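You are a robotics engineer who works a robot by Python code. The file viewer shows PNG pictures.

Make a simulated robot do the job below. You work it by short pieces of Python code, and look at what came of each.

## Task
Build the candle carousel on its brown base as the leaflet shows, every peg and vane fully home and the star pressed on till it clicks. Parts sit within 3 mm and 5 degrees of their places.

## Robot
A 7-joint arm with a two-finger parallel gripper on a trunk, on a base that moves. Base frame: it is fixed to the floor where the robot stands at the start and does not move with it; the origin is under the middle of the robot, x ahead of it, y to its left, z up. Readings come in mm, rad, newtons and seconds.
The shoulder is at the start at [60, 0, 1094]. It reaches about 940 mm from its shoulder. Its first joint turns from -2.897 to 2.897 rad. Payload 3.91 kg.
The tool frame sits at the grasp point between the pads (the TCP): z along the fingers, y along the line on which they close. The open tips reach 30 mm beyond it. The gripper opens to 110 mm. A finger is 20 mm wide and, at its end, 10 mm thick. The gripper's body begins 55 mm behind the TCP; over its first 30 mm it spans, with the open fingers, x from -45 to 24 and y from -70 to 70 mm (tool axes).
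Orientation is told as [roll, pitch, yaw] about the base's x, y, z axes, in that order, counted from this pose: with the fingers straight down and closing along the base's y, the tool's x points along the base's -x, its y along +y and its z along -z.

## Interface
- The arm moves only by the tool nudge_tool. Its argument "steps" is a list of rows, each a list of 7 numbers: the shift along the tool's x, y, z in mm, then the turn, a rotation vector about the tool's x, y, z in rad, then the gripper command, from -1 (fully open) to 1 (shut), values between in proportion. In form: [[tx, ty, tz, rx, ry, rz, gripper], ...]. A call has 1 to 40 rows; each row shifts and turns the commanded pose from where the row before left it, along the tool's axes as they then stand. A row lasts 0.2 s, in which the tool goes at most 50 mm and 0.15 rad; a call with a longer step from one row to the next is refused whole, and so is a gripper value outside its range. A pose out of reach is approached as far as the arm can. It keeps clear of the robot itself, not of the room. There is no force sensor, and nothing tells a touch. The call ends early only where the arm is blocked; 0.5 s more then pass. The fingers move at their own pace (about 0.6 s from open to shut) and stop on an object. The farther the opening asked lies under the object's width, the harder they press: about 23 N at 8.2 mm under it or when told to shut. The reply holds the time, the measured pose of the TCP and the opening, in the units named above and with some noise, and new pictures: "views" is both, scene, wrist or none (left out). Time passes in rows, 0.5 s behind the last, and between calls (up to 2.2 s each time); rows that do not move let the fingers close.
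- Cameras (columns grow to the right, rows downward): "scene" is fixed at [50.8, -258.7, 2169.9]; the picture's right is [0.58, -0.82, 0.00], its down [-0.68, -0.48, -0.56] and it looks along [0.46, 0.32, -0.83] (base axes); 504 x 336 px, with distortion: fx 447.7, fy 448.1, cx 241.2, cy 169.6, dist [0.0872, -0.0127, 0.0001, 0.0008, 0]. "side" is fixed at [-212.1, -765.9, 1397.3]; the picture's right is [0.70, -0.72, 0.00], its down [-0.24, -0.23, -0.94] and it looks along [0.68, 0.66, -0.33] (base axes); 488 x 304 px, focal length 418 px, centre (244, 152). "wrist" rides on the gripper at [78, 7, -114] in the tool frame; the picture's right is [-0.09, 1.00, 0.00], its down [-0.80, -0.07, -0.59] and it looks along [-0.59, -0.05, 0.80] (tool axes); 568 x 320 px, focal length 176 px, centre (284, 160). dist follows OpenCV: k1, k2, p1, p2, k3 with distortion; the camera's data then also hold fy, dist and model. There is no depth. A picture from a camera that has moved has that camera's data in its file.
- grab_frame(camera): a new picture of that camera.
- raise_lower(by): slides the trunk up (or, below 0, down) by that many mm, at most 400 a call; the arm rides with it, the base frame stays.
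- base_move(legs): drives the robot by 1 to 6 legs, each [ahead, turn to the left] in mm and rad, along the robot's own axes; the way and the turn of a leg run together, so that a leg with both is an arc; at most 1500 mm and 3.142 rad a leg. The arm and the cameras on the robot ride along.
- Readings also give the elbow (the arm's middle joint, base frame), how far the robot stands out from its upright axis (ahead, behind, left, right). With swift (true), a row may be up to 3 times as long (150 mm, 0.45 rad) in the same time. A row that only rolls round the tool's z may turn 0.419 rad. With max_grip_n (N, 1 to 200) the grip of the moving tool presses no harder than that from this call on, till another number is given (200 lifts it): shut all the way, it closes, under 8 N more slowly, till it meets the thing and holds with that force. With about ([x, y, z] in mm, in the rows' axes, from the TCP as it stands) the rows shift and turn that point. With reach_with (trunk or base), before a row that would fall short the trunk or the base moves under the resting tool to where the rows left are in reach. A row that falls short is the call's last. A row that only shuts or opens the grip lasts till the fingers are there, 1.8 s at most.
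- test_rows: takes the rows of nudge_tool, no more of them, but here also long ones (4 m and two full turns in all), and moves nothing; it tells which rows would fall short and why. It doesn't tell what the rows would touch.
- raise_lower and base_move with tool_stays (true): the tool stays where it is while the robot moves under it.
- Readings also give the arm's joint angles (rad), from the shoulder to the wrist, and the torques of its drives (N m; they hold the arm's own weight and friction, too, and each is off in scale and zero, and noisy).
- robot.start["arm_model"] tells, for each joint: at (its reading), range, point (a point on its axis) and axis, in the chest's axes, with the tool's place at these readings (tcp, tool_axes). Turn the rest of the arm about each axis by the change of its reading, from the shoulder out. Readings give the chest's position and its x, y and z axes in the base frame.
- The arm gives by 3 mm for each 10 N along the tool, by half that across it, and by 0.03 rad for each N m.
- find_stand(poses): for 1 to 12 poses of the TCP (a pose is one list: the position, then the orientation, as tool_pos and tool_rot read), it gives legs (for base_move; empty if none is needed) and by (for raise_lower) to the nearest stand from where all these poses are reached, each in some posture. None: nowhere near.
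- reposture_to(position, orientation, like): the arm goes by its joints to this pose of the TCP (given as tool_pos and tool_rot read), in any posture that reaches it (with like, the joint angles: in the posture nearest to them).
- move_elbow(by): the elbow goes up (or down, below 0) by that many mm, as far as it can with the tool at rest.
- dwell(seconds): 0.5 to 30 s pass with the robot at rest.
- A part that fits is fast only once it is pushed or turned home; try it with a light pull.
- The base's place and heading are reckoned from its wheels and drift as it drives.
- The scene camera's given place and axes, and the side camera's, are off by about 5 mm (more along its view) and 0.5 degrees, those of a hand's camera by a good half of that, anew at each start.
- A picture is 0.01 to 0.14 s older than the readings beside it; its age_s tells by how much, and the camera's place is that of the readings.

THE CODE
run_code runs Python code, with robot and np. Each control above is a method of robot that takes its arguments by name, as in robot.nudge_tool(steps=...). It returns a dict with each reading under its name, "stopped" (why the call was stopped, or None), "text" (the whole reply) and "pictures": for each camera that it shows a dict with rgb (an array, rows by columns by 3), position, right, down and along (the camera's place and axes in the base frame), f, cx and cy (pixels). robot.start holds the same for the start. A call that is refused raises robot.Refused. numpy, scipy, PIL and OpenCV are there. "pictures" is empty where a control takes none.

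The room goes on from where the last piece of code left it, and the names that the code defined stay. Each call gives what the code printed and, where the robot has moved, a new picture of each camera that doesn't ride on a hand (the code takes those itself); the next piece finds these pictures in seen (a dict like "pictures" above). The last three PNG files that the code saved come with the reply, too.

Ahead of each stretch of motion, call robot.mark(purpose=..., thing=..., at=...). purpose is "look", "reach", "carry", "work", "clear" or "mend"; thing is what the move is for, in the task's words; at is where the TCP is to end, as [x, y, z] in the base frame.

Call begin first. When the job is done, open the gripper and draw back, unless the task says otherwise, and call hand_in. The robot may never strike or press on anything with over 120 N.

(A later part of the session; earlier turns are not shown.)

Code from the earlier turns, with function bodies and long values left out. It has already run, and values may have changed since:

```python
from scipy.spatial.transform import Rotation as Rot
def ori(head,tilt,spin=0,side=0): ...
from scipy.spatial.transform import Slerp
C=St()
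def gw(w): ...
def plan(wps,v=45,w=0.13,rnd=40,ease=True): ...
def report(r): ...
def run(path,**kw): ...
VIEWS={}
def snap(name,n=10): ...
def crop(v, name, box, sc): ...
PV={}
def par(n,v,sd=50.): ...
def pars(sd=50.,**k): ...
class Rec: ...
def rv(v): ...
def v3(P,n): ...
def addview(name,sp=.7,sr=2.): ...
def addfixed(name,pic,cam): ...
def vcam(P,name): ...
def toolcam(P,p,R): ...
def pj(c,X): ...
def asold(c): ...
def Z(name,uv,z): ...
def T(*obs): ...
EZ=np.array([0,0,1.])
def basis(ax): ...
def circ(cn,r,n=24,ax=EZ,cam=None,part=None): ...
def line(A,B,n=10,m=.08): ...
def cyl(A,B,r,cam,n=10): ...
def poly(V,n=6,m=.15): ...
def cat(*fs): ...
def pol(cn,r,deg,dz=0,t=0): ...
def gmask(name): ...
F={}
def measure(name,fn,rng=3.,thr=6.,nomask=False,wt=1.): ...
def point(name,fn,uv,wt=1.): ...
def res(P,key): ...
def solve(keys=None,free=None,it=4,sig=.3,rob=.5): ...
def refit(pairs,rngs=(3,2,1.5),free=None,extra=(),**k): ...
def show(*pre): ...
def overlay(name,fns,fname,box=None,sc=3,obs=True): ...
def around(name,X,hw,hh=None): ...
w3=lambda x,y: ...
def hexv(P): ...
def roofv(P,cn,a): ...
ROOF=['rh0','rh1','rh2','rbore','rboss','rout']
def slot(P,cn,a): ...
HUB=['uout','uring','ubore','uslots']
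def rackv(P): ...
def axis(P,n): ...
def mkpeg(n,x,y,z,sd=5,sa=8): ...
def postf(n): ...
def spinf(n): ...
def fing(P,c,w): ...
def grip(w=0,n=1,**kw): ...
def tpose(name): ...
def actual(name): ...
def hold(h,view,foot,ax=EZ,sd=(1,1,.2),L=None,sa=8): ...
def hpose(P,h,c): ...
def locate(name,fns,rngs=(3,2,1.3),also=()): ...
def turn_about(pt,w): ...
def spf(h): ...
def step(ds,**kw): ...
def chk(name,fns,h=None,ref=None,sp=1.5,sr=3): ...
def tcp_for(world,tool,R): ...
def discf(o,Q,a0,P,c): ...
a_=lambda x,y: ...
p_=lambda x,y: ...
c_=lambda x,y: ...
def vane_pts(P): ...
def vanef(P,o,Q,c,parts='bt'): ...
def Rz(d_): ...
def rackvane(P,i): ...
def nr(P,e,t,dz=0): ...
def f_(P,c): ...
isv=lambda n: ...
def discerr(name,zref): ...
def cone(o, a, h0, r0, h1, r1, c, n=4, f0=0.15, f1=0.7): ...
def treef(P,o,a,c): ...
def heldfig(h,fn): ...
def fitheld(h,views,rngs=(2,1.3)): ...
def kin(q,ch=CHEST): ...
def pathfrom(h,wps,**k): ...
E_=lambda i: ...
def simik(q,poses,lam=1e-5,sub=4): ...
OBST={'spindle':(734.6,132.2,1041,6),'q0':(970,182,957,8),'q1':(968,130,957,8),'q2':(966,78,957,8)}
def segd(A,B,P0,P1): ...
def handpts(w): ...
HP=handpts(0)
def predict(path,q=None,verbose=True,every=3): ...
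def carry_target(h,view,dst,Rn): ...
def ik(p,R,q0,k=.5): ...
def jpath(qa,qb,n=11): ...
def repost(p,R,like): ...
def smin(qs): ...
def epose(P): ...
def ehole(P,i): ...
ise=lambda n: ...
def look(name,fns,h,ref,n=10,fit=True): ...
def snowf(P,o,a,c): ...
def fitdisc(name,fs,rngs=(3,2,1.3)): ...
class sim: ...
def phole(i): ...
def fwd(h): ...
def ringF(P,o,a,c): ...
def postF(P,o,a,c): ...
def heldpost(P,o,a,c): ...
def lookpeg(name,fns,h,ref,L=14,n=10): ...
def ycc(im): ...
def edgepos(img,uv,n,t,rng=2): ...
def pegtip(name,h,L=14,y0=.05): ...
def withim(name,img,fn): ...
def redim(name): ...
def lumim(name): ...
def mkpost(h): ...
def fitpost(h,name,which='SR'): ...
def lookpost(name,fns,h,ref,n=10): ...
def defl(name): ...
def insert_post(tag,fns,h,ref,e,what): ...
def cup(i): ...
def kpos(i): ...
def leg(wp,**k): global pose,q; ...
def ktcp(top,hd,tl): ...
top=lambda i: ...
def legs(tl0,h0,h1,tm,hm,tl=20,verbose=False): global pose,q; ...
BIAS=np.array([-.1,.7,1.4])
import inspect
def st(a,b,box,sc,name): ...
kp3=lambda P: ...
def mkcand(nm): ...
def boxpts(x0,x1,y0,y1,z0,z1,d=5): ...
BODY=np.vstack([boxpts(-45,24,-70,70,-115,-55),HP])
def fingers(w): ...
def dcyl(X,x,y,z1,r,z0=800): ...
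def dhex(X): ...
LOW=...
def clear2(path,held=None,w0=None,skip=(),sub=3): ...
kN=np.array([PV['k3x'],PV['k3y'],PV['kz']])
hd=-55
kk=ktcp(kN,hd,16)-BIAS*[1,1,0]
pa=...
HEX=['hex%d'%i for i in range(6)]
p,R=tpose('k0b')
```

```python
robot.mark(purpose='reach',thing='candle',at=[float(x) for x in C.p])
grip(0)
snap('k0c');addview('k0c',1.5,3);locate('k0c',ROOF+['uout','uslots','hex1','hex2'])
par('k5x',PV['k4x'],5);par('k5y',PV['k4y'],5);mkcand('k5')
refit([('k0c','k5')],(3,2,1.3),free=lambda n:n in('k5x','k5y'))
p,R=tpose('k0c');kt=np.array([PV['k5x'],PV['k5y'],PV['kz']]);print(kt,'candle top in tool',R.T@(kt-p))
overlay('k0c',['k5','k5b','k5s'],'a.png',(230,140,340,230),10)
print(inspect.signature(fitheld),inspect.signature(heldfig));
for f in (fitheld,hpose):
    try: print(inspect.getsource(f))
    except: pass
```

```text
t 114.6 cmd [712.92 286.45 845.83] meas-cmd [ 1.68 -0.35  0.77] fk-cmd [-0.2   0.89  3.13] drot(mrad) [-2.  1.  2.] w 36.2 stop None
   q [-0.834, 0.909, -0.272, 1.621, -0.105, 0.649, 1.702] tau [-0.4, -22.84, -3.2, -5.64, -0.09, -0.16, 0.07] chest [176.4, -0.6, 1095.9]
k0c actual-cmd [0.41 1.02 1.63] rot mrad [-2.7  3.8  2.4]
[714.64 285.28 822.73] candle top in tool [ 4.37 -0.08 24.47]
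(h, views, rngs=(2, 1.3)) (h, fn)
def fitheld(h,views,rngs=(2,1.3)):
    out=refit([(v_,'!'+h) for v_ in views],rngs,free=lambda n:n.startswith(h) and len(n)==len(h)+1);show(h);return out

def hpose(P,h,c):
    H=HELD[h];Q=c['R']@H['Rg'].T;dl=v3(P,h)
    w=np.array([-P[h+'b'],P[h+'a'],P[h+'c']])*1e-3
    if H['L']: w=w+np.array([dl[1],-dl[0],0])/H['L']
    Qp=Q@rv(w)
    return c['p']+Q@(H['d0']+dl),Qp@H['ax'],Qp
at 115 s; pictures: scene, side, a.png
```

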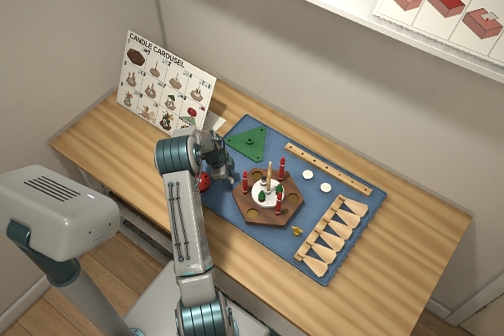

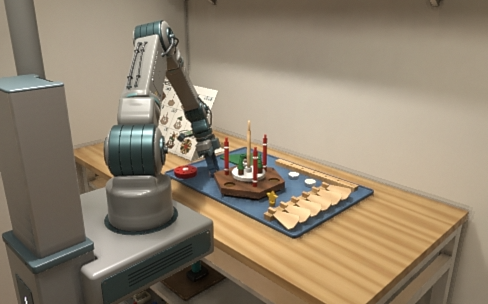

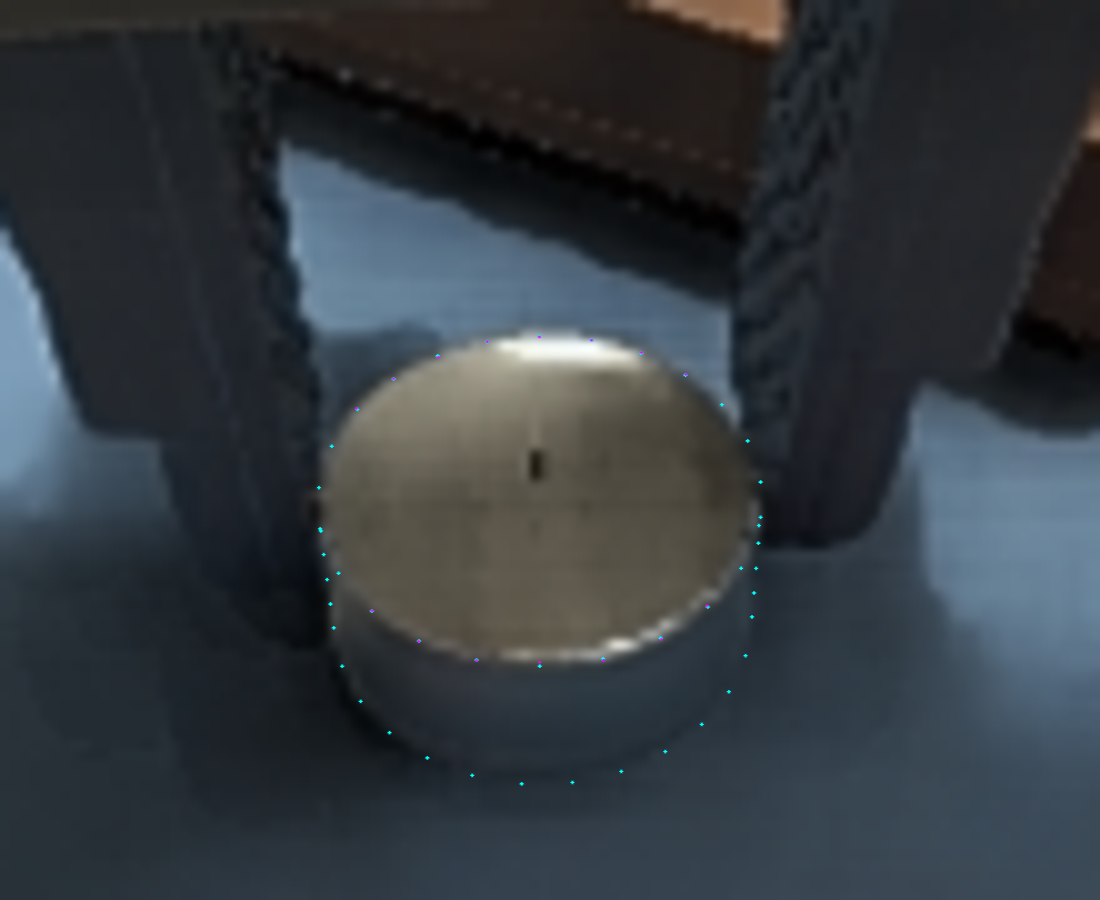

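```python
def heldcand(h,view,kt):
    hold(h,view,np.array(kt)-EZ*15.5,sd=(.5,.3,.3),sa=15)
    def f(P,c):
        o,a,Q=hpose(P,h,c)
        return cat(circ(o+a*15.5,P['kR'],24,ax=a),circ(o,P['kR'],12,ax=a,cam=c,part=(-65,65)))
    F['!'+h]=f
def cylpts(view,foot,r,hh,n=24):
    p,R=tpose(view);a=np.linspace(0,2*np.pi,n,endpoint=False)
    X=np.vstack([np.c_[r*np.cos(a),r*np.sin(a),np.full(n,z)] for z in(0,hh/2,hh)])+foot
    return (X-p)@R
heldcand('ca','k0c',kt);fitheld('ca',['k0c'])
HC=cylpts('k0c',kt-EZ*15.5,19,15.5)
Rn=ori(-4,16);c1=carry_target('ca','k0c',cup(1)+EZ*4,Rn)
pa=plan([(C.p+np.array([-6,6,42]),),((640,272,897),ori(-35,16)),((614,195,897),ori(-10,16)),(c1+np.array([-5,3,8]),Rn),(c1,)],v=[25,45,45,35,10],rnd=[20,40,35,6,0])
print(c1);predict(pa);clear2(pa,HC,37)
```

```text
cax=0.07(0.18) cay=-0.01(0.19) caz=-0.02(0.21) caa=-3.05(8.03) cab=0.05(6.37) cac=0.00(15.00)
[643.98 134.28 885.43]
rows 12 end q [-0.5   0.54 -0.14  2.27 -0.56  0.09  1.01] elbow [ 440.  104. 1400.] 
 margin [1.97 1.17 2.28 0.28 2.3  1.32 1.29] max step [0.13 0.06 0.04 0.12 0.06 0.09 0.1 ] 
 clear(arm,hand) {'spindle': (92, 57), 'tree1': (124, 29), 'snow': (170, 81), 'tree2': (163, 74), 'P0': (185, 132), 'P2': (103, 18), 'P1': (92, 13)}
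clear {'held/mat': np.float64(1.9), 'held/base': np.float64(2.5), 'fing/mat': np.float64(10.6), 'fing/base': np.float64(11.2), 'body/P1': np.float64(12.9), 'held/disc': np.float64(13.2), 'body/P2': np.float64(17.8), 'fing/disc': np.float64(18.0), 'held/tree1': np.float64(19.3), 'fing/tree1': np.float64(25.9), 'body/tree1': np.float64(28.6)}
at 115 s; pictures: none, as the robot has not moved
```

```python
robot.mark(purpose='carry',thing='candle',at=[float(x) for x in c1-EZ*11])
run(pa)
def lookc(name,fns,h,i):
    d=look(name,fns,h,lambda:cup(i));print('foot above cup floor',d[2]+PV['cupd']);return d
d=lookc('k0d',HEX+['cup1'],'ca',1)
overlay('k0d',HEX+['cup1','!ca'],'a.png',(150,100,420,300),6)
overlay('k0d',['cup1','!ca'],'b.png',(245,160,325,235),13)
```

```text
t 117.3 cmd [643.98 134.28 885.43] meas-cmd [ 0.92 -1.38  0.97] fk-cmd [-0.23 -0.    2.7 ] drot(mrad) [ 3.  2. -4.] w 36.2 stop None
   q [-0.487, 0.539, -0.127, 2.269, -0.555, 0.103, 1.005] tau [-0.67, -16.95, -1.63, -3.98, 0.06, -0.35, 0.08] chest [176.5, -0.8, 1095.5]
k0d actual-cmd [0.21 0.61 1.34] rot mrad [ 1.8  2.7 -4.1]
cax=0.33(0.15) cay=-0.29(0.17) caz=0.11(0.20) caa=-1.93(7.79) cab=9.18(6.52) cac=-0.00(15.00)
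origin [647.05 134.83 846.65] axis [ -5.92  -2.11 999.98] minus ref [ 0.58 -0.01  4.06]
foot above cup floor 11.282087583149188
at 117 s; pictures: scene, side, a.png, b.png
```

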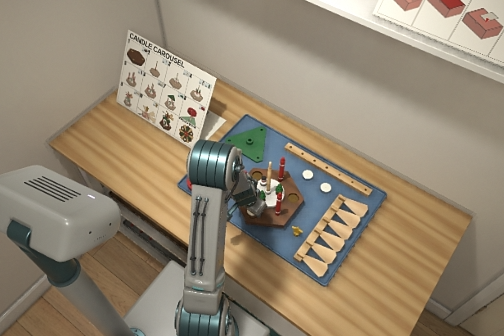

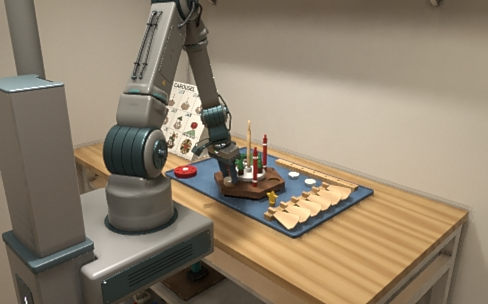

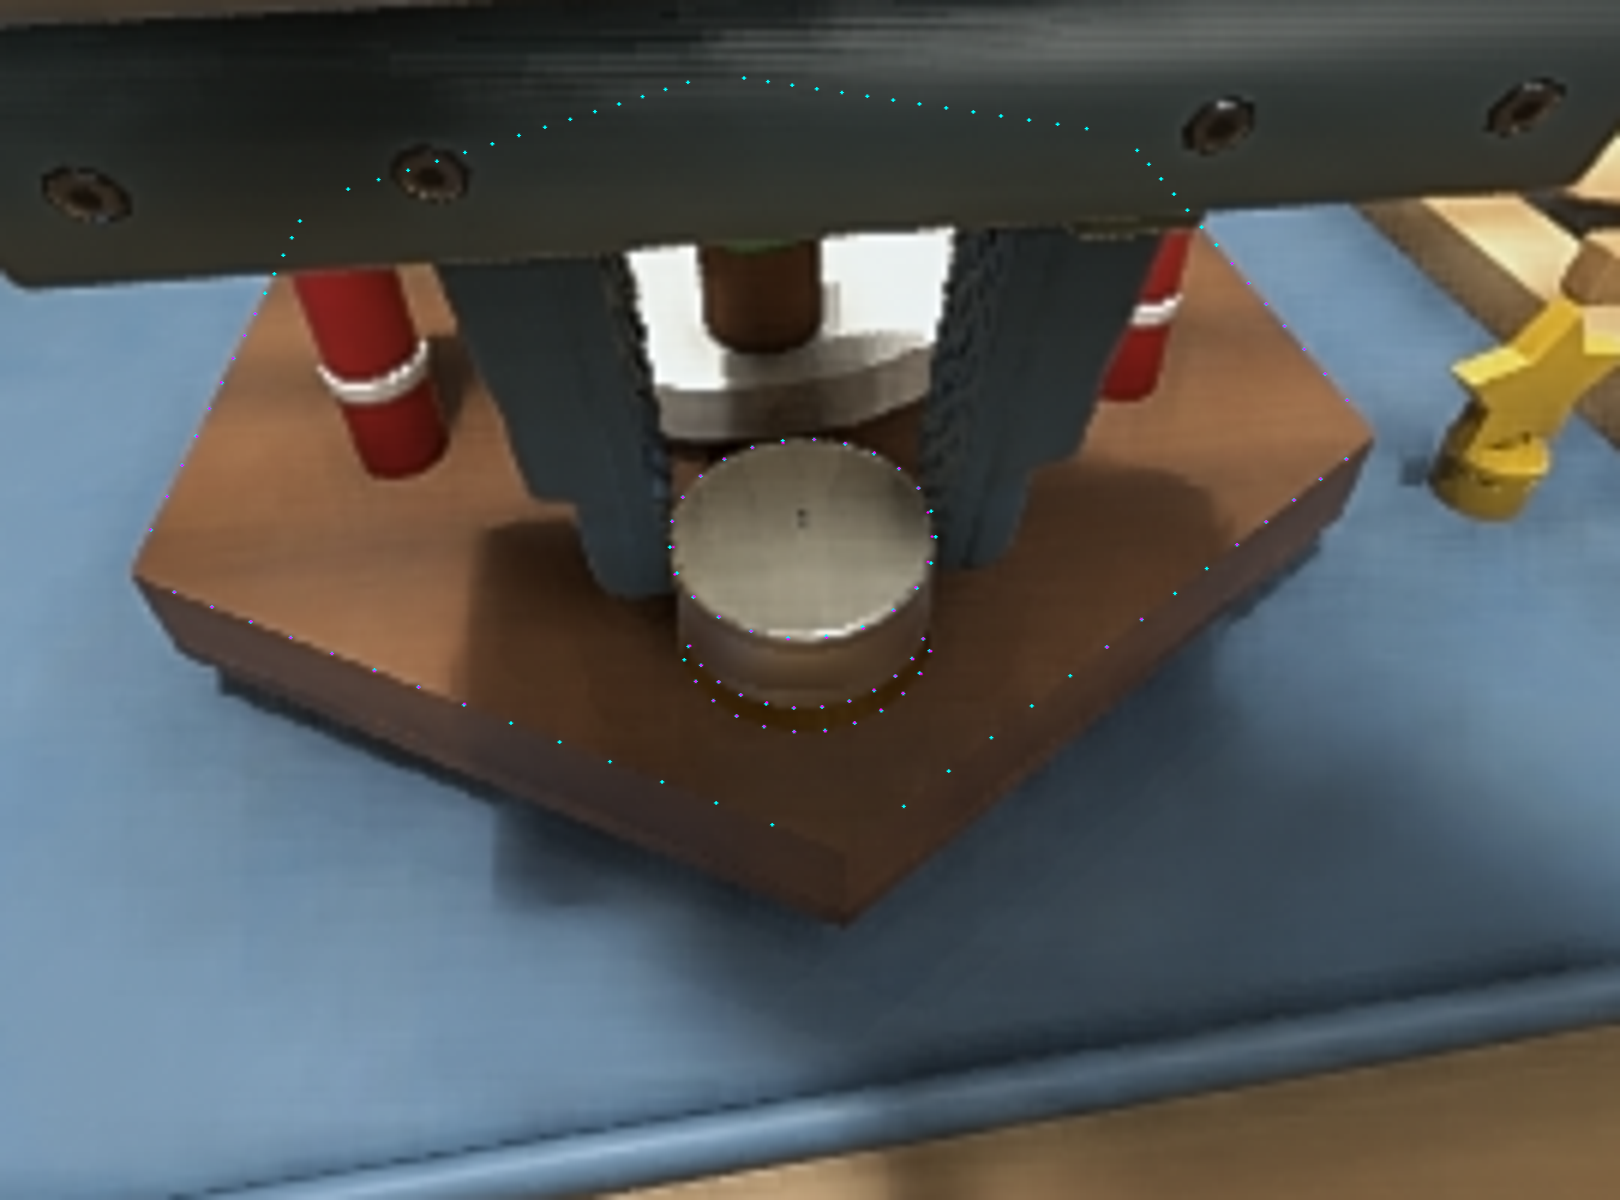

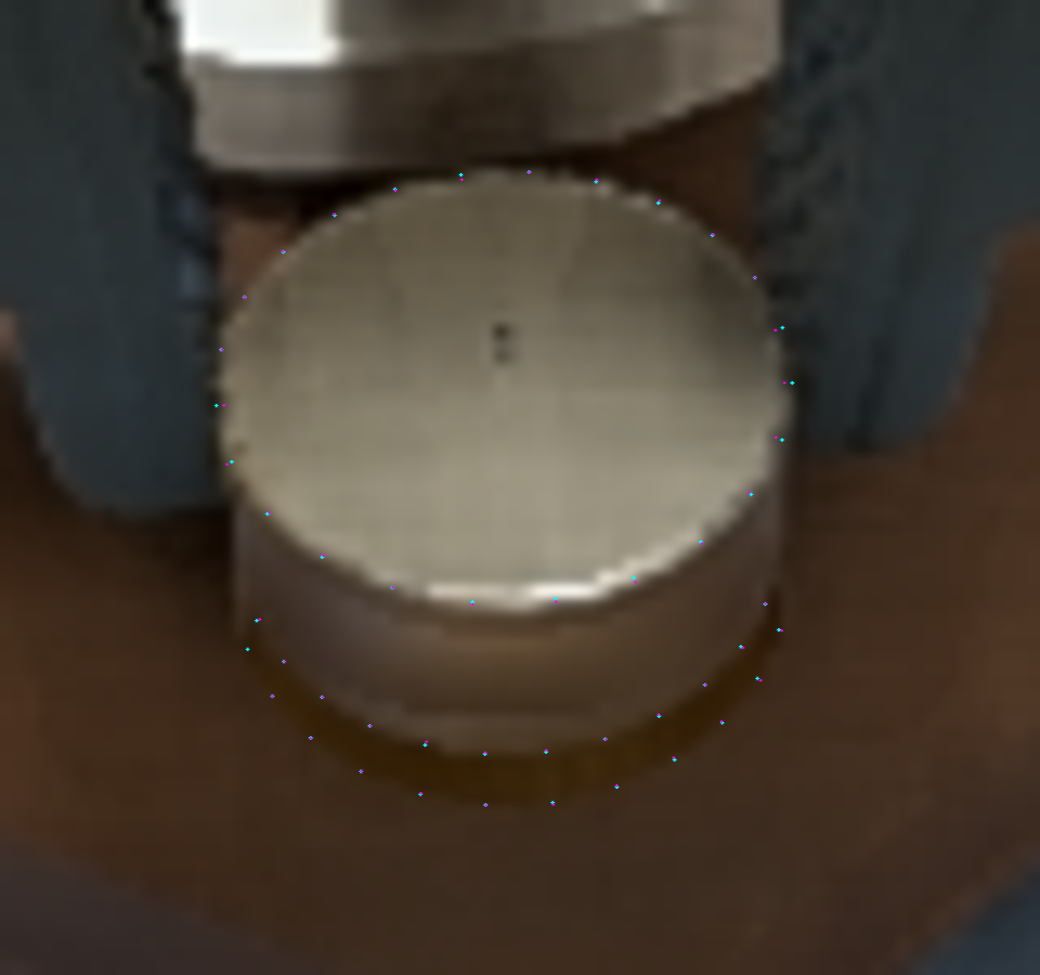

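```python
step([(-.5,0,-2.2),(-.5,0,-4.2),(-.5,0,-6.2)])
d=lookc('k0e',HEX,'ca',1)
overlay('k0e',['cup1','!ca'],'b.png',(245,160,325,235),13,obs=False)
```

```text
t 118.3 cmd [643.48 134.28 879.23] meas-cmd [ 1.02 -0.88  0.97] fk-cmd [-0.36 -1.18  3.03] drot(mrad) [ 2.  1. -1.] w 36.2 stop None
   q [-0.501, 0.555, -0.145, 2.271, -0.557, 0.084, 1.009] tau [0.05, -16.2, -1.17, -4.33, 0.11, -0.41, 0.02] chest [176.4, -0.8, 1095.5]
k0e actual-cmd [0.23 0.86 2.2 ] rot mrad [ 0.7  2.6 -1.9]
cax=0.36(0.18) cay=-0.22(0.20) caz=0.14(0.21) caa=-3.61(8.01) cab=10.81(6.58) cac=0.00(15.00)
origin [646.53 135.12 841.35] axis [ -8.32  -1.31 999.96] minus ref [ 0.07  0.28 -1.24]
foot above cup floor 5.9804400322331155
at 118 s; pictures: scene, side, b.png
```

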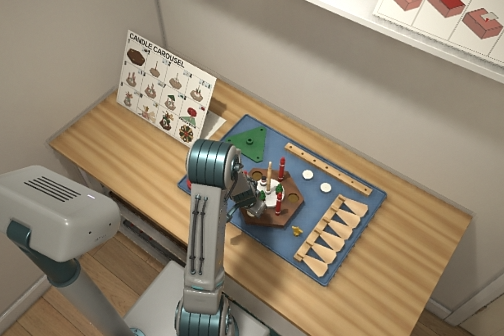

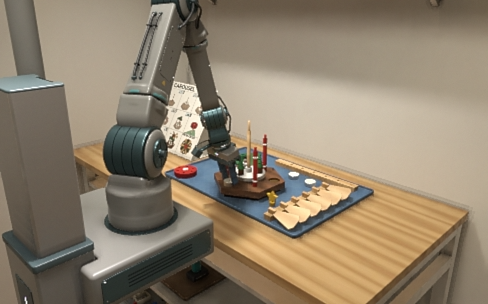

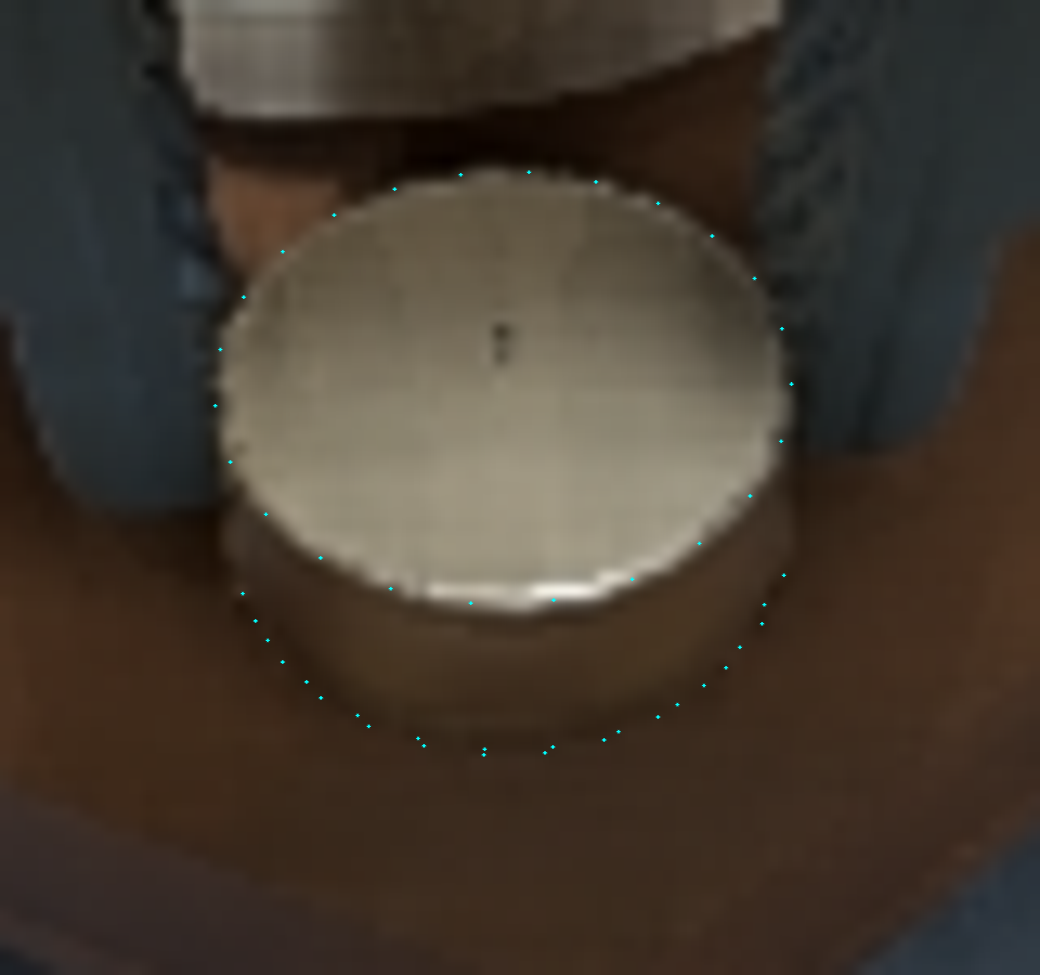

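```python
step([(0,0,-2.3),(0,0,-4.4),(0,0,-5.8)])
d=lookc('k0f',HEX,'ca',1)
overlay('k0f',['cup1','!ca'],'b.png',(245,160,325,235),13,obs=False)
```

```text
t 119.1 cmd [643.48 134.28 873.43] meas-cmd [ 0.92 -0.18  3.67] fk-cmd [-0.38  0.37  4.45] drot(mrad) [1. 1. 1.] w 36.2 stop None
   q [-0.517, 0.569, -0.159, 2.269, -0.557, 0.07, 1.012] tau [-0.49, -14.92, -1.43, -3.46, 0.2, -0.36, 0.12] chest [176.2, -0.8, 1095.6]
k0f actual-cmd [0.27 1.05 3.05] rot mrad [0.6 1.3 0.8]
cax=0.32(0.18) cay=-0.20(0.20) caz=0.12(0.21) caa=0.69(8.18) cab=10.56(6.68) cac=0.00(15.00)
origin [646.59 135.29 836.38] axis [ -6.76   1.91 999.98] minus ref [ 0.13  0.44 -6.2 ]
foot above cup floor 1.0147549490361705
at 119 s; pictures: scene, side, b.png
```

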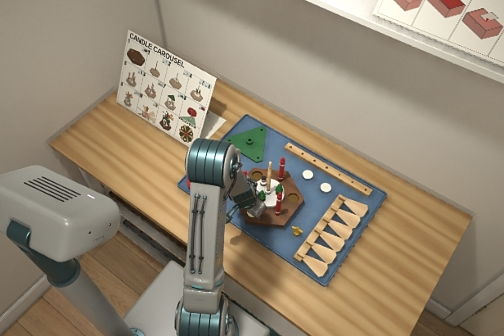

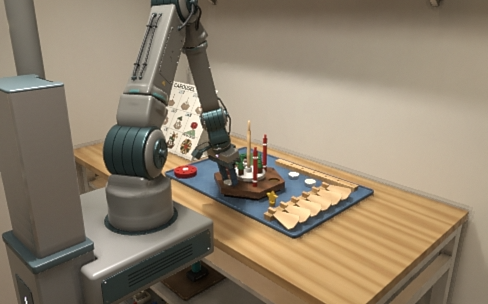

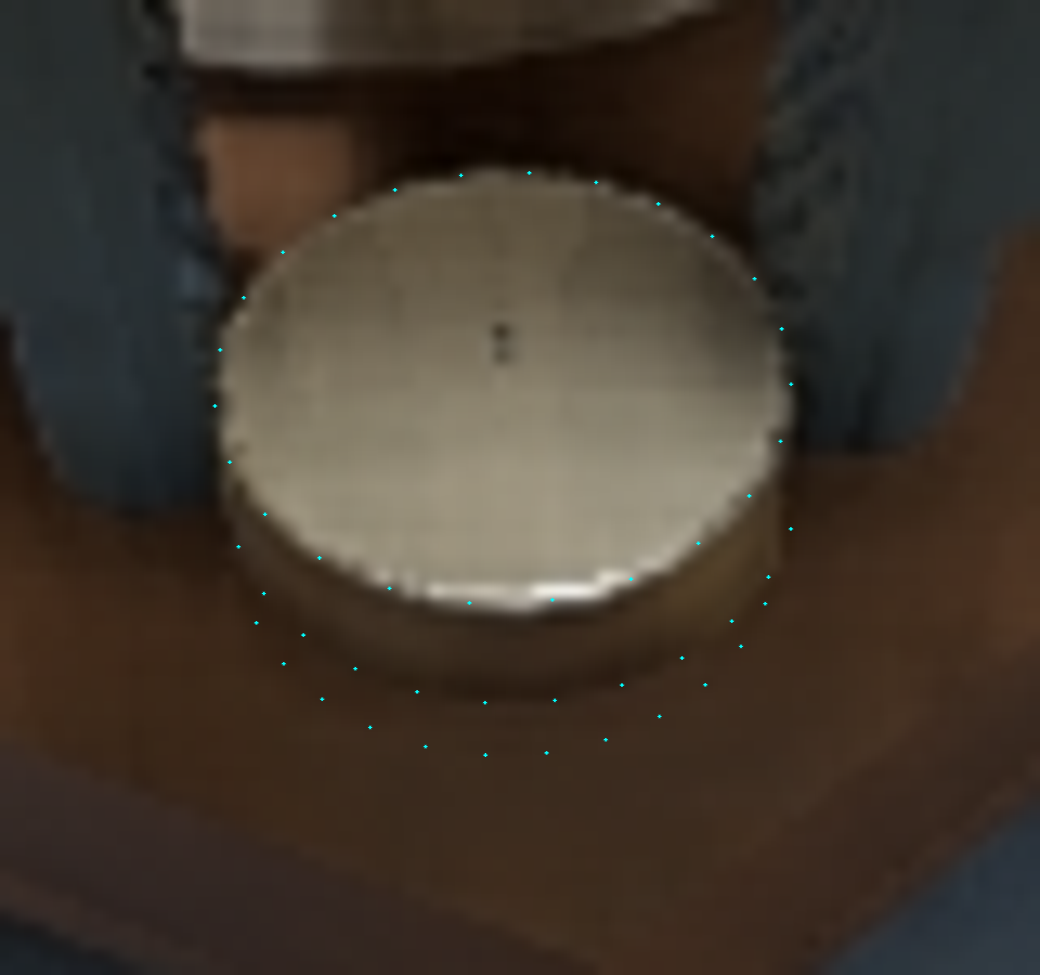

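```python
k2=ktcp(kpos(2),55,20)-BIAS
robot.mark(purpose='clear',thing='candle',at=[float(x) for x in C.p+EZ*40-fwd(0)*12])
grip(54)
snap('k0g');addview('k0g',1.5,3);locate('k0g',HEX)
def seated(nm,view,i):
    par(nm+'x',cup(i)[0],2);par(nm+'y',cup(i)[1],2);par(nm+'z',top(i)[2],2)
    F[nm]=lambda P,c:circ(v3(P,nm),P['kR'],24)
    refit([(view,nm)],(2,1.3),free=lambda n:n in(nm+'x',nm+'y',nm+'z'));print('candle top minus seated',v3(PV,nm)-top(i))
seated('ks1','k0g',1)
overlay('k0g',['ks1','cup1'],'b.png',(245,160,325,235),13)
pa=plan([(C.p+EZ*40-fwd(0)*14,),((640,-10,940),ori(5,8)),((820,-45,930),ori(45,14)),(k2+EZ*40,ori(55,20)),(k2,)],v=[20,45,45,40,16],rnd=[15,50,40,20,0])
LOW['vanes0']=(640,-75,845,40);
for i in range(6): LOW['vanes%d'%i]=(616.7+52*i,-70,842,12)
predict(pa);clear2(pa,skip=('k2',))
```

```text
t 119.7 cmd [643.48 134.28 873.43] meas-cmd [1.02 0.12 1.57] fk-cmd [1.08 1.04 1.93] drot(mrad) [1. 0. 1.] w 54.5 stop None
   q [-0.522, 0.572, -0.164, 2.269, -0.555, 0.066, 1.014] tau [0.41, -16.74, -1.38, -3.68, 0.06, -0.38, 0.03] chest [177.6, -0.3, 1094.0]
k0g actual-cmd [0.41 1.15 1.74] rot mrad [0.1 0.4 0.9]
candle top minus seated [-0.21  0.33  1.28]
rows 17 end q [ 0.54  1.16  0.74  1.35 -0.57  0.68 -0.77] elbow [ 558. -164. 1219.] 
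 margin [2.25 0.9  1.79 0.24 2.29 1.28 1.99] max step [0.29 0.11 0.18 0.12 0.06 0.1  0.23] 
 clear(arm,hand) {'spindle': (94, 60), 'tree1': (123, 27), 'snow': (177, 82), 'tree2': (160, 76), 'P0': (152, 84), 'P2': (103, 21), 'P1': (102, 16)}
clear {'fing/base': np.float64(1.9), 'fing/mat': np.float64(6.9), 'body/P1': np.float64(14.3), 'body/P2': np.float64(19.2), 'fing/disc': np.float64(21.5), 'body/tree1': np.float64(21.5), 'fing/vanes5': np.float64(25.2), 'fing/P2': np.float64(28.2)}
at 120 s; pictures: scene, side, b.png
```

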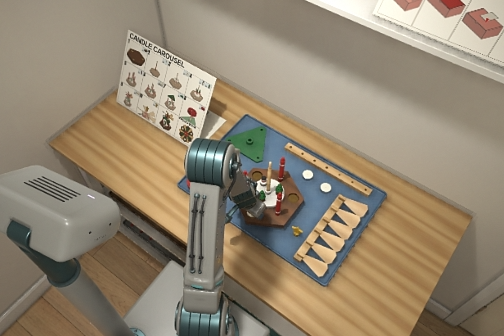

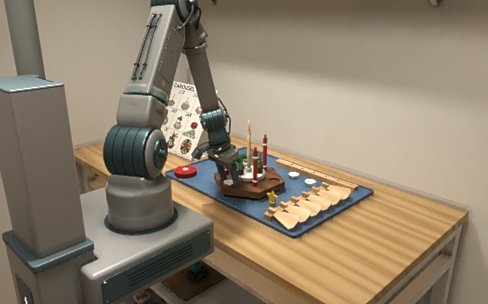

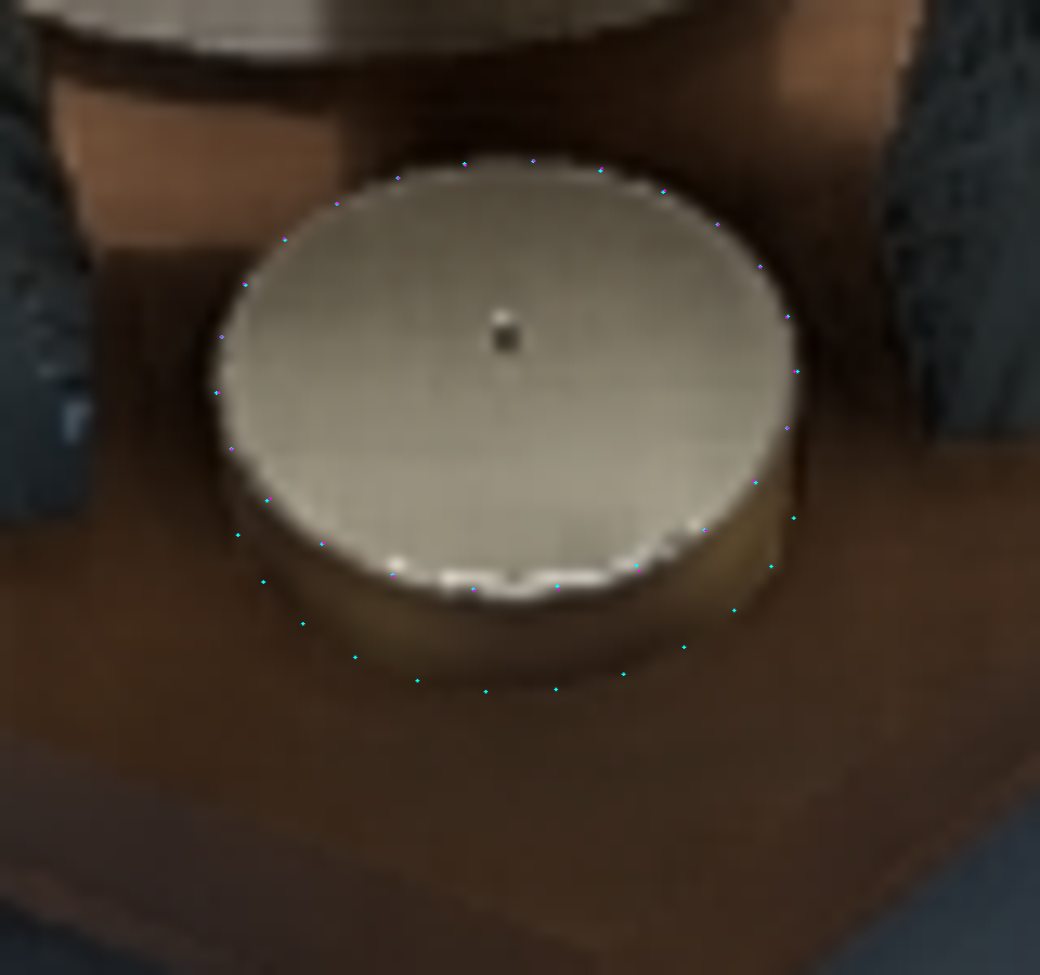

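```python
robot.mark(purpose='reach',thing='candle',at=[float(x) for x in k2])
run(pa)
snap('k2a');addview('k2a',1.5,3)
crop(VIEWS['k2a'],'a.png',(0,0,568,320),3)
overlay('k2a',['k2','k1']+HEX+['cup2'],'b.png',(60,120,400,260),5,obs=False)
```

```text
t 123.6 cmd [886.81 -16.29 845.75] meas-cmd [0.69 0.09 0.85] fk-cmd [0.48 1.05 1.01] drot(mrad) [-2. -1.  1.] w 54.5 stop None
   q [0.525, 1.147, 0.712, 1.358, -0.524, 0.668, -0.792] tau [0.25, -25.2, 5.09, -5.05, 0.25, -0.45, 0.1] chest [177.7, -0.4, 1094.1]
at 124 s; pictures: scene, side, a.png, b.png
```

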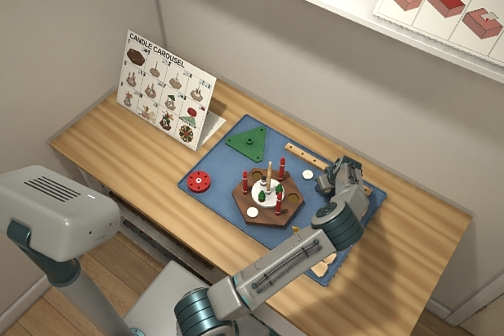

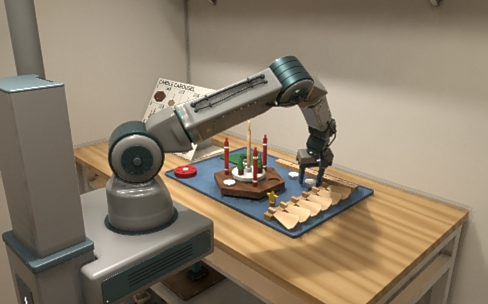

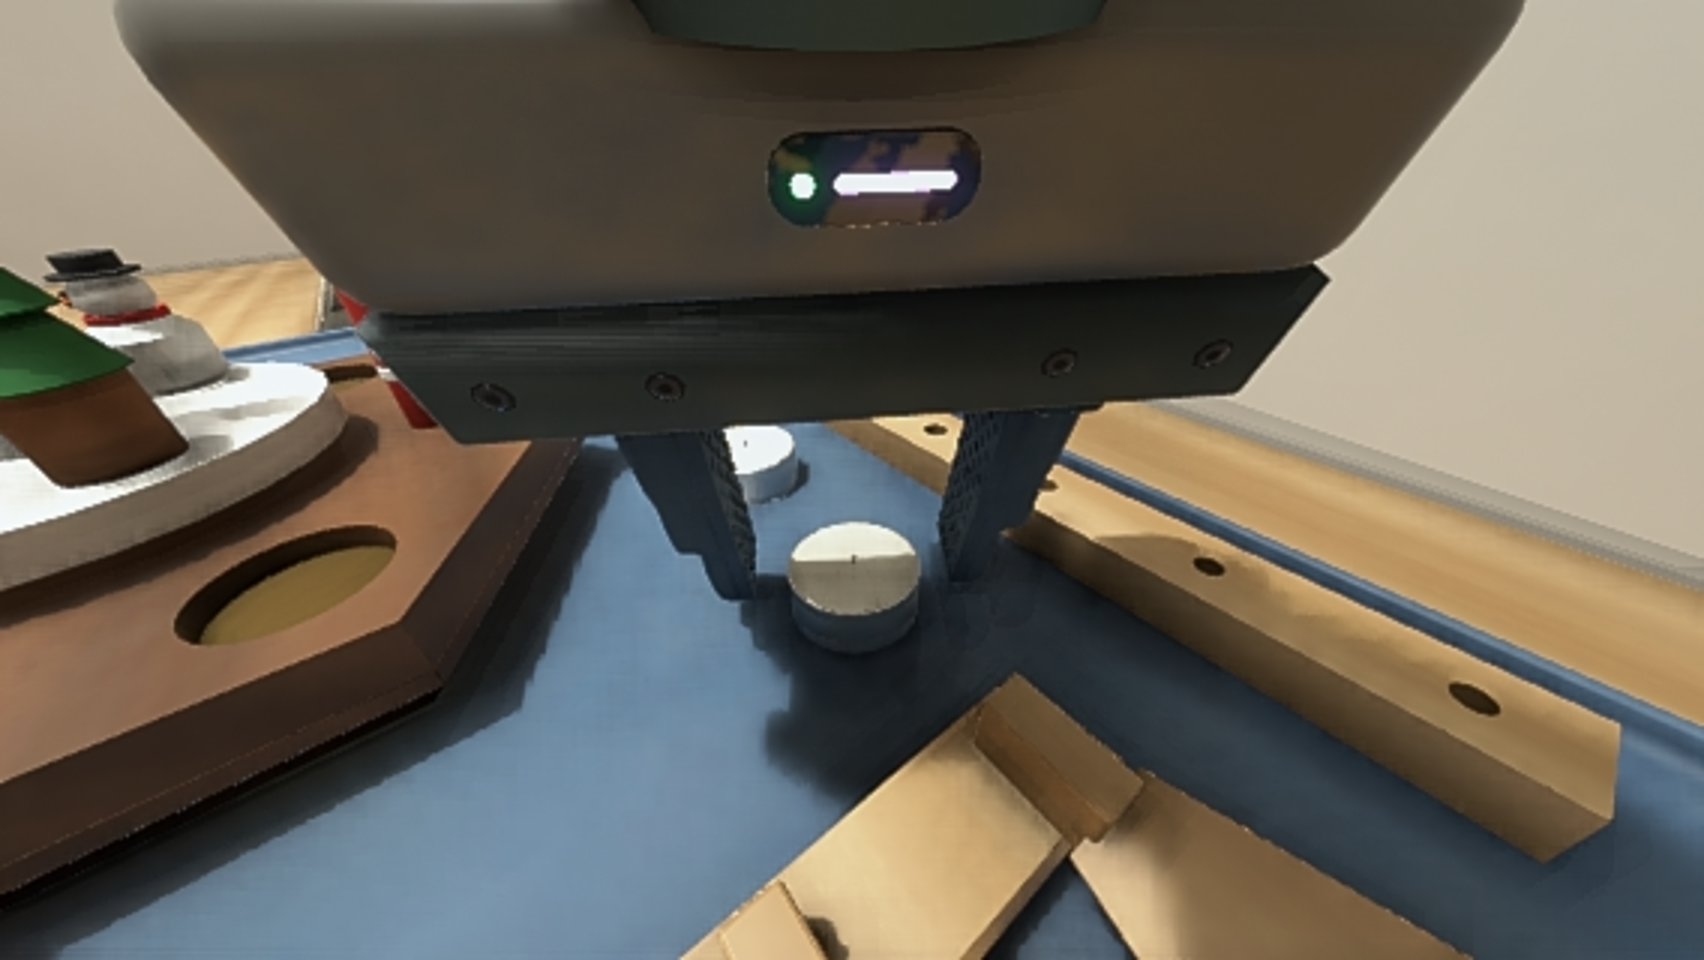

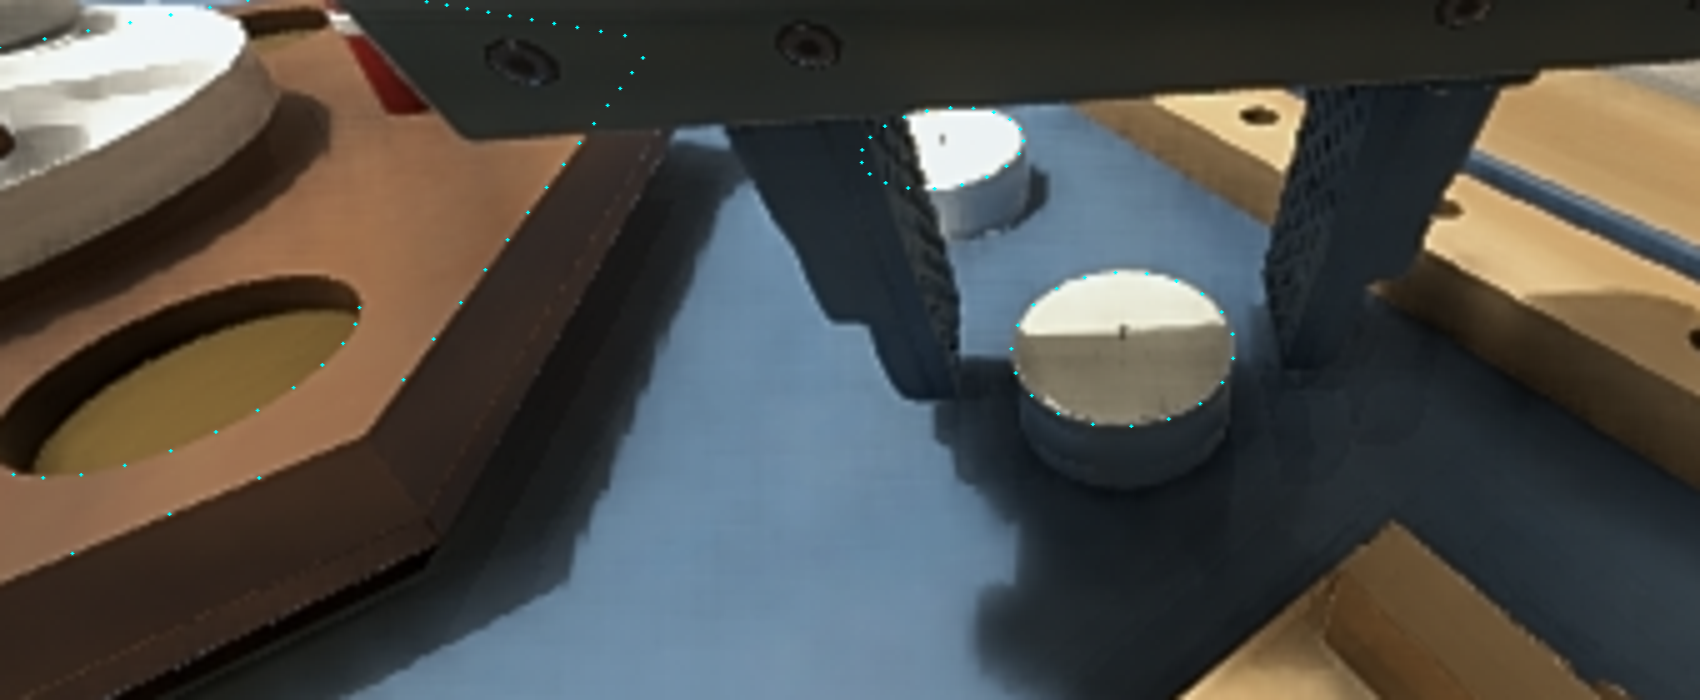

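```python
def takecand(view,h,fns,k):
    grip(0)
    snap(view);addview(view,1.5,3);locate(view,fns)
    nm=h+'_';par(nm+'x',k[0],5);par(nm+'y',k[1],5);mkcand(nm)
    refit([(view,nm)],(3,2,1.3),free=lambda n:n in(nm+'x',nm+'y'))
    p,R=tpose(view);kt=np.array([PV[nm+'x'],PV[nm+'y'],PV['kz']]);print(kt,'candle top in tool',R.T@(kt-p))
    heldcand(h,view,kt);fitheld(h,[view]);return cylpts(view,kt-EZ*15.5,19,15.5)
HC=takecand('k2b','cb',['hex4','hex5','cup2','cupf2','k1'],kpos(2))
overlay('k2b',['!cb','hex4','hex5','cup2','cupf2','k1'],'b.png',(40,120,340,260),6)
Rn=ori(113,20);c2=carry_target('cb','k2b',cup(2)+EZ*4,Rn)
pa=plan([(C.p+np.array([-8,-3,52]),),(c2+EZ*12-fwd(113)*24,Rn),(c2+EZ*5,),(c2,)],v=[25,45,20,8],rnd=[20,15,4,0])
print(c2);predict(pa);clear2(pa,HC,37,skip=('k2',))
```

```text
t 124.5 cmd [886.81 -16.29 845.75] meas-cmd [ 0.59 -0.31  0.45] fk-cmd [0.25 0.23 0.44] drot(mrad) [-2. -1.  1.] w 36.5 stop None
   q [0.525, 1.147, 0.71, 1.358, -0.524, 0.668, -0.792] tau [0.03, -24.47, 5.71, -5.72, 0.28, -0.32, 0.01] chest [177.7, -0.3, 1094.1]
k2b actual-cmd [-0.47  0.64  0.98] rot mrad [-2.1 -2.   1.7]
[889.23 -11.4  822.73] candle top in tool [ 3.36  0.14 24.31]
cb_x=889.23(0.14) cb_y=-11.40(0.12) cbx=0.21(0.17) cby=0.15(0.18) cbz=-0.15(0.20) cba=-0.90(6.92) cbb=0.39(6.21) cbc=-0.00(15.00)
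[778.22  48.7  884.83]
rows 13 end q [ 0.63  1.13  0.98  1.58 -0.65  0.99 -1.52] elbow [ 540. -182. 1238.] 
 margin [2.2  0.93 1.57 0.99 2.21 0.98 1.45] max step [0.02 0.05 0.04 0.03 0.02 0.05 0.11] 
 clear(arm,hand) {'spindle': (107, 64), 'tree1': (171, 78), 'snow': (186, 92), 'tree2': (131, 34), 'P0': (114, 30), 'P2': (108, 17), 'P1': (199, 140)}
clear {'held/mat': np.float64(2.6), 'held/base': np.float64(2.7), 'fing/mat': np.float64(10.6), 'fing/base': np.float64(10.6), 'held/disc': np.float64(13.9), 'body/P2': np.float64(17.4), 'fing/disc': np.float64(18.9), 'held/tree2': np.float64(20.1), 'fing/vanes5': np.float64(25.6), 'held/vanes5': np.float64(25.8), 'fing/tree2': np.float64(27.3), 'body/P0': np.float64(29.5)}
at 125 s; pictures: scene, side, b.png
```

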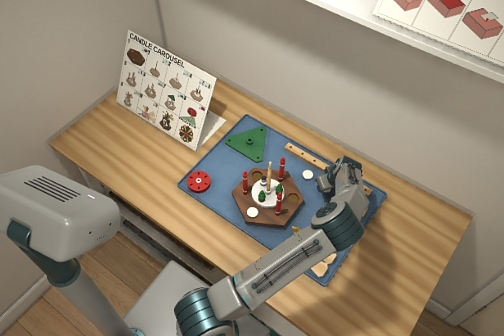

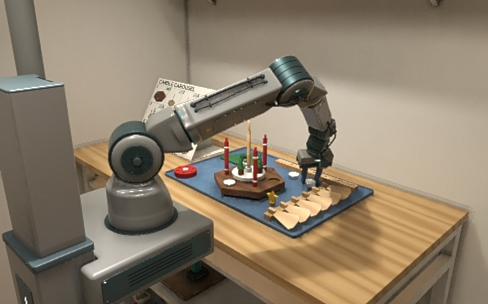

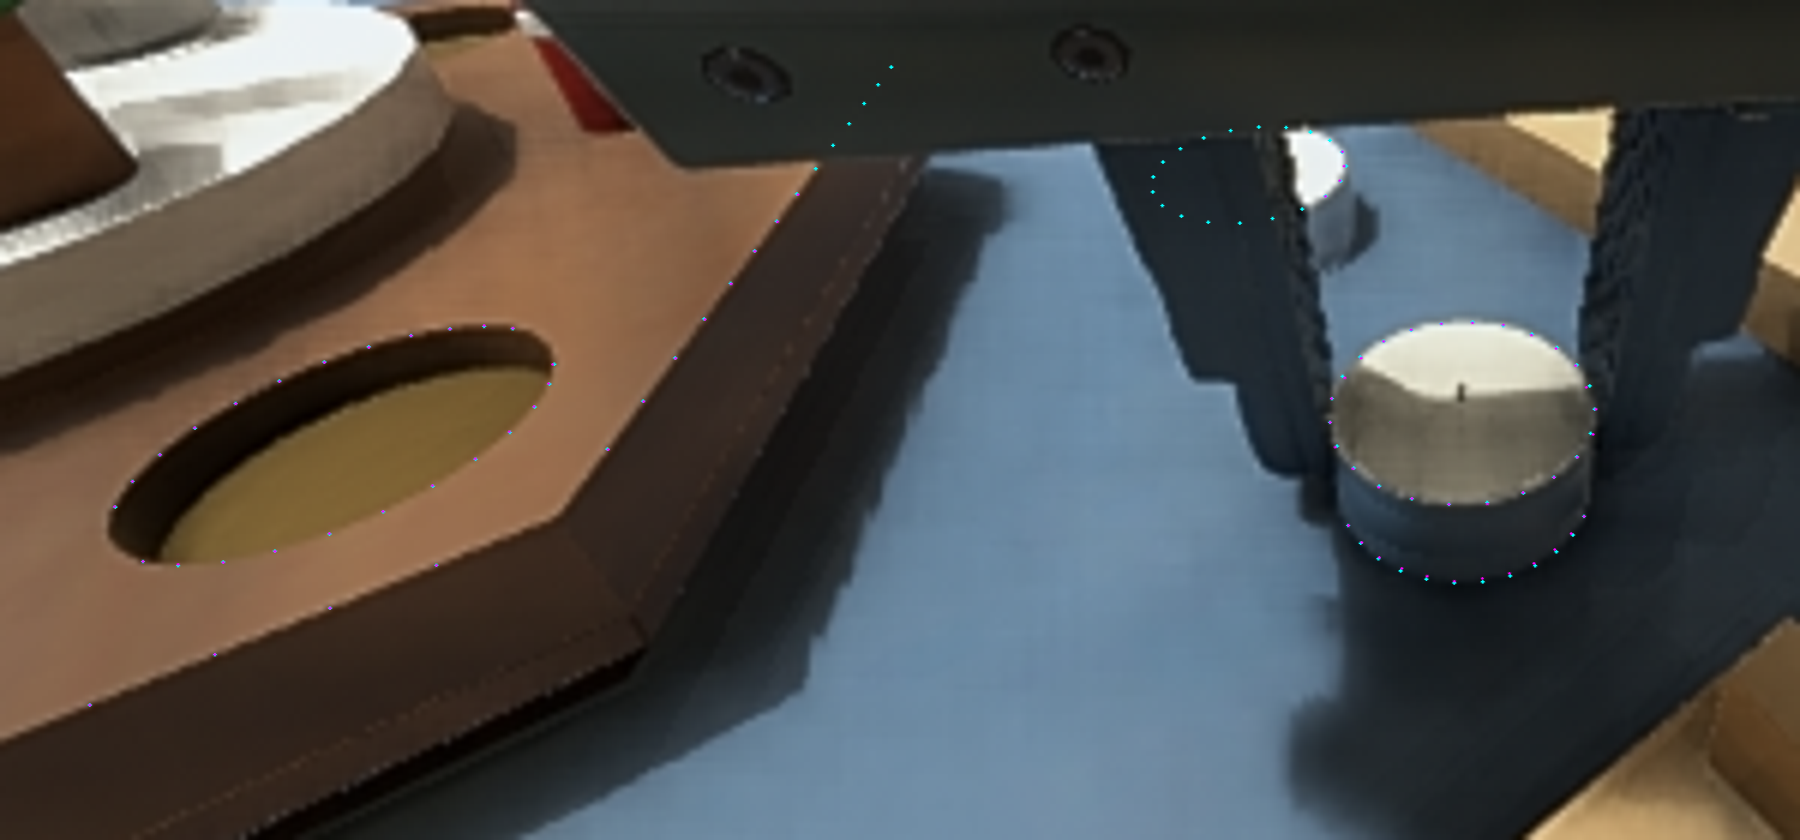

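```python
robot.mark(purpose='carry',thing='candle',at=[float(x) for x in c2-EZ*10])
run(pa)
d=lookc('k2c',HEX+['cup2'],'cb',2)
overlay('k2c',HEX+['cup2','!cb'],'a.png',(130,100,440,300),5)
overlay('k2c',['cup2','!cb'],'b.png',(245,160,325,235),13)
```

```text
t 127.6 cmd [778.22  48.7  884.83] meas-cmd [ 0.08 -0.6   1.07] fk-cmd [-0.6   0.57  1.49] drot(mrad) [-0.  1. -3.] w 36.5 stop None
   q [0.63, 1.126, 0.981, 1.578, -0.648, 0.986, -1.52] tau [-0.62, -21.68, 7.18, -4.14, 0.58, -0.08, 0.02] chest [177.1, -0.0, 1095.1]
k2c actual-cmd [-1.67  1.1   1.56] rot mrad [-0.6 -0.5 -1.2]
cb_x=889.23(0.14) cb_y=-11.40(0.12) cbx=0.22(0.17) cby=0.31(0.17) cbz=-0.01(0.20) cba=-11.19(6.87) cbb=-5.51(6.28) cbc=0.00(15.00)
origin [774.25  54.81 846.88] axis [  0.99 -11.31 999.94] minus ref [-1.68  0.48  4.29]
foot above cup floor 11.510529349055115
at 128 s; pictures: scene, side, a.png, b.png
```

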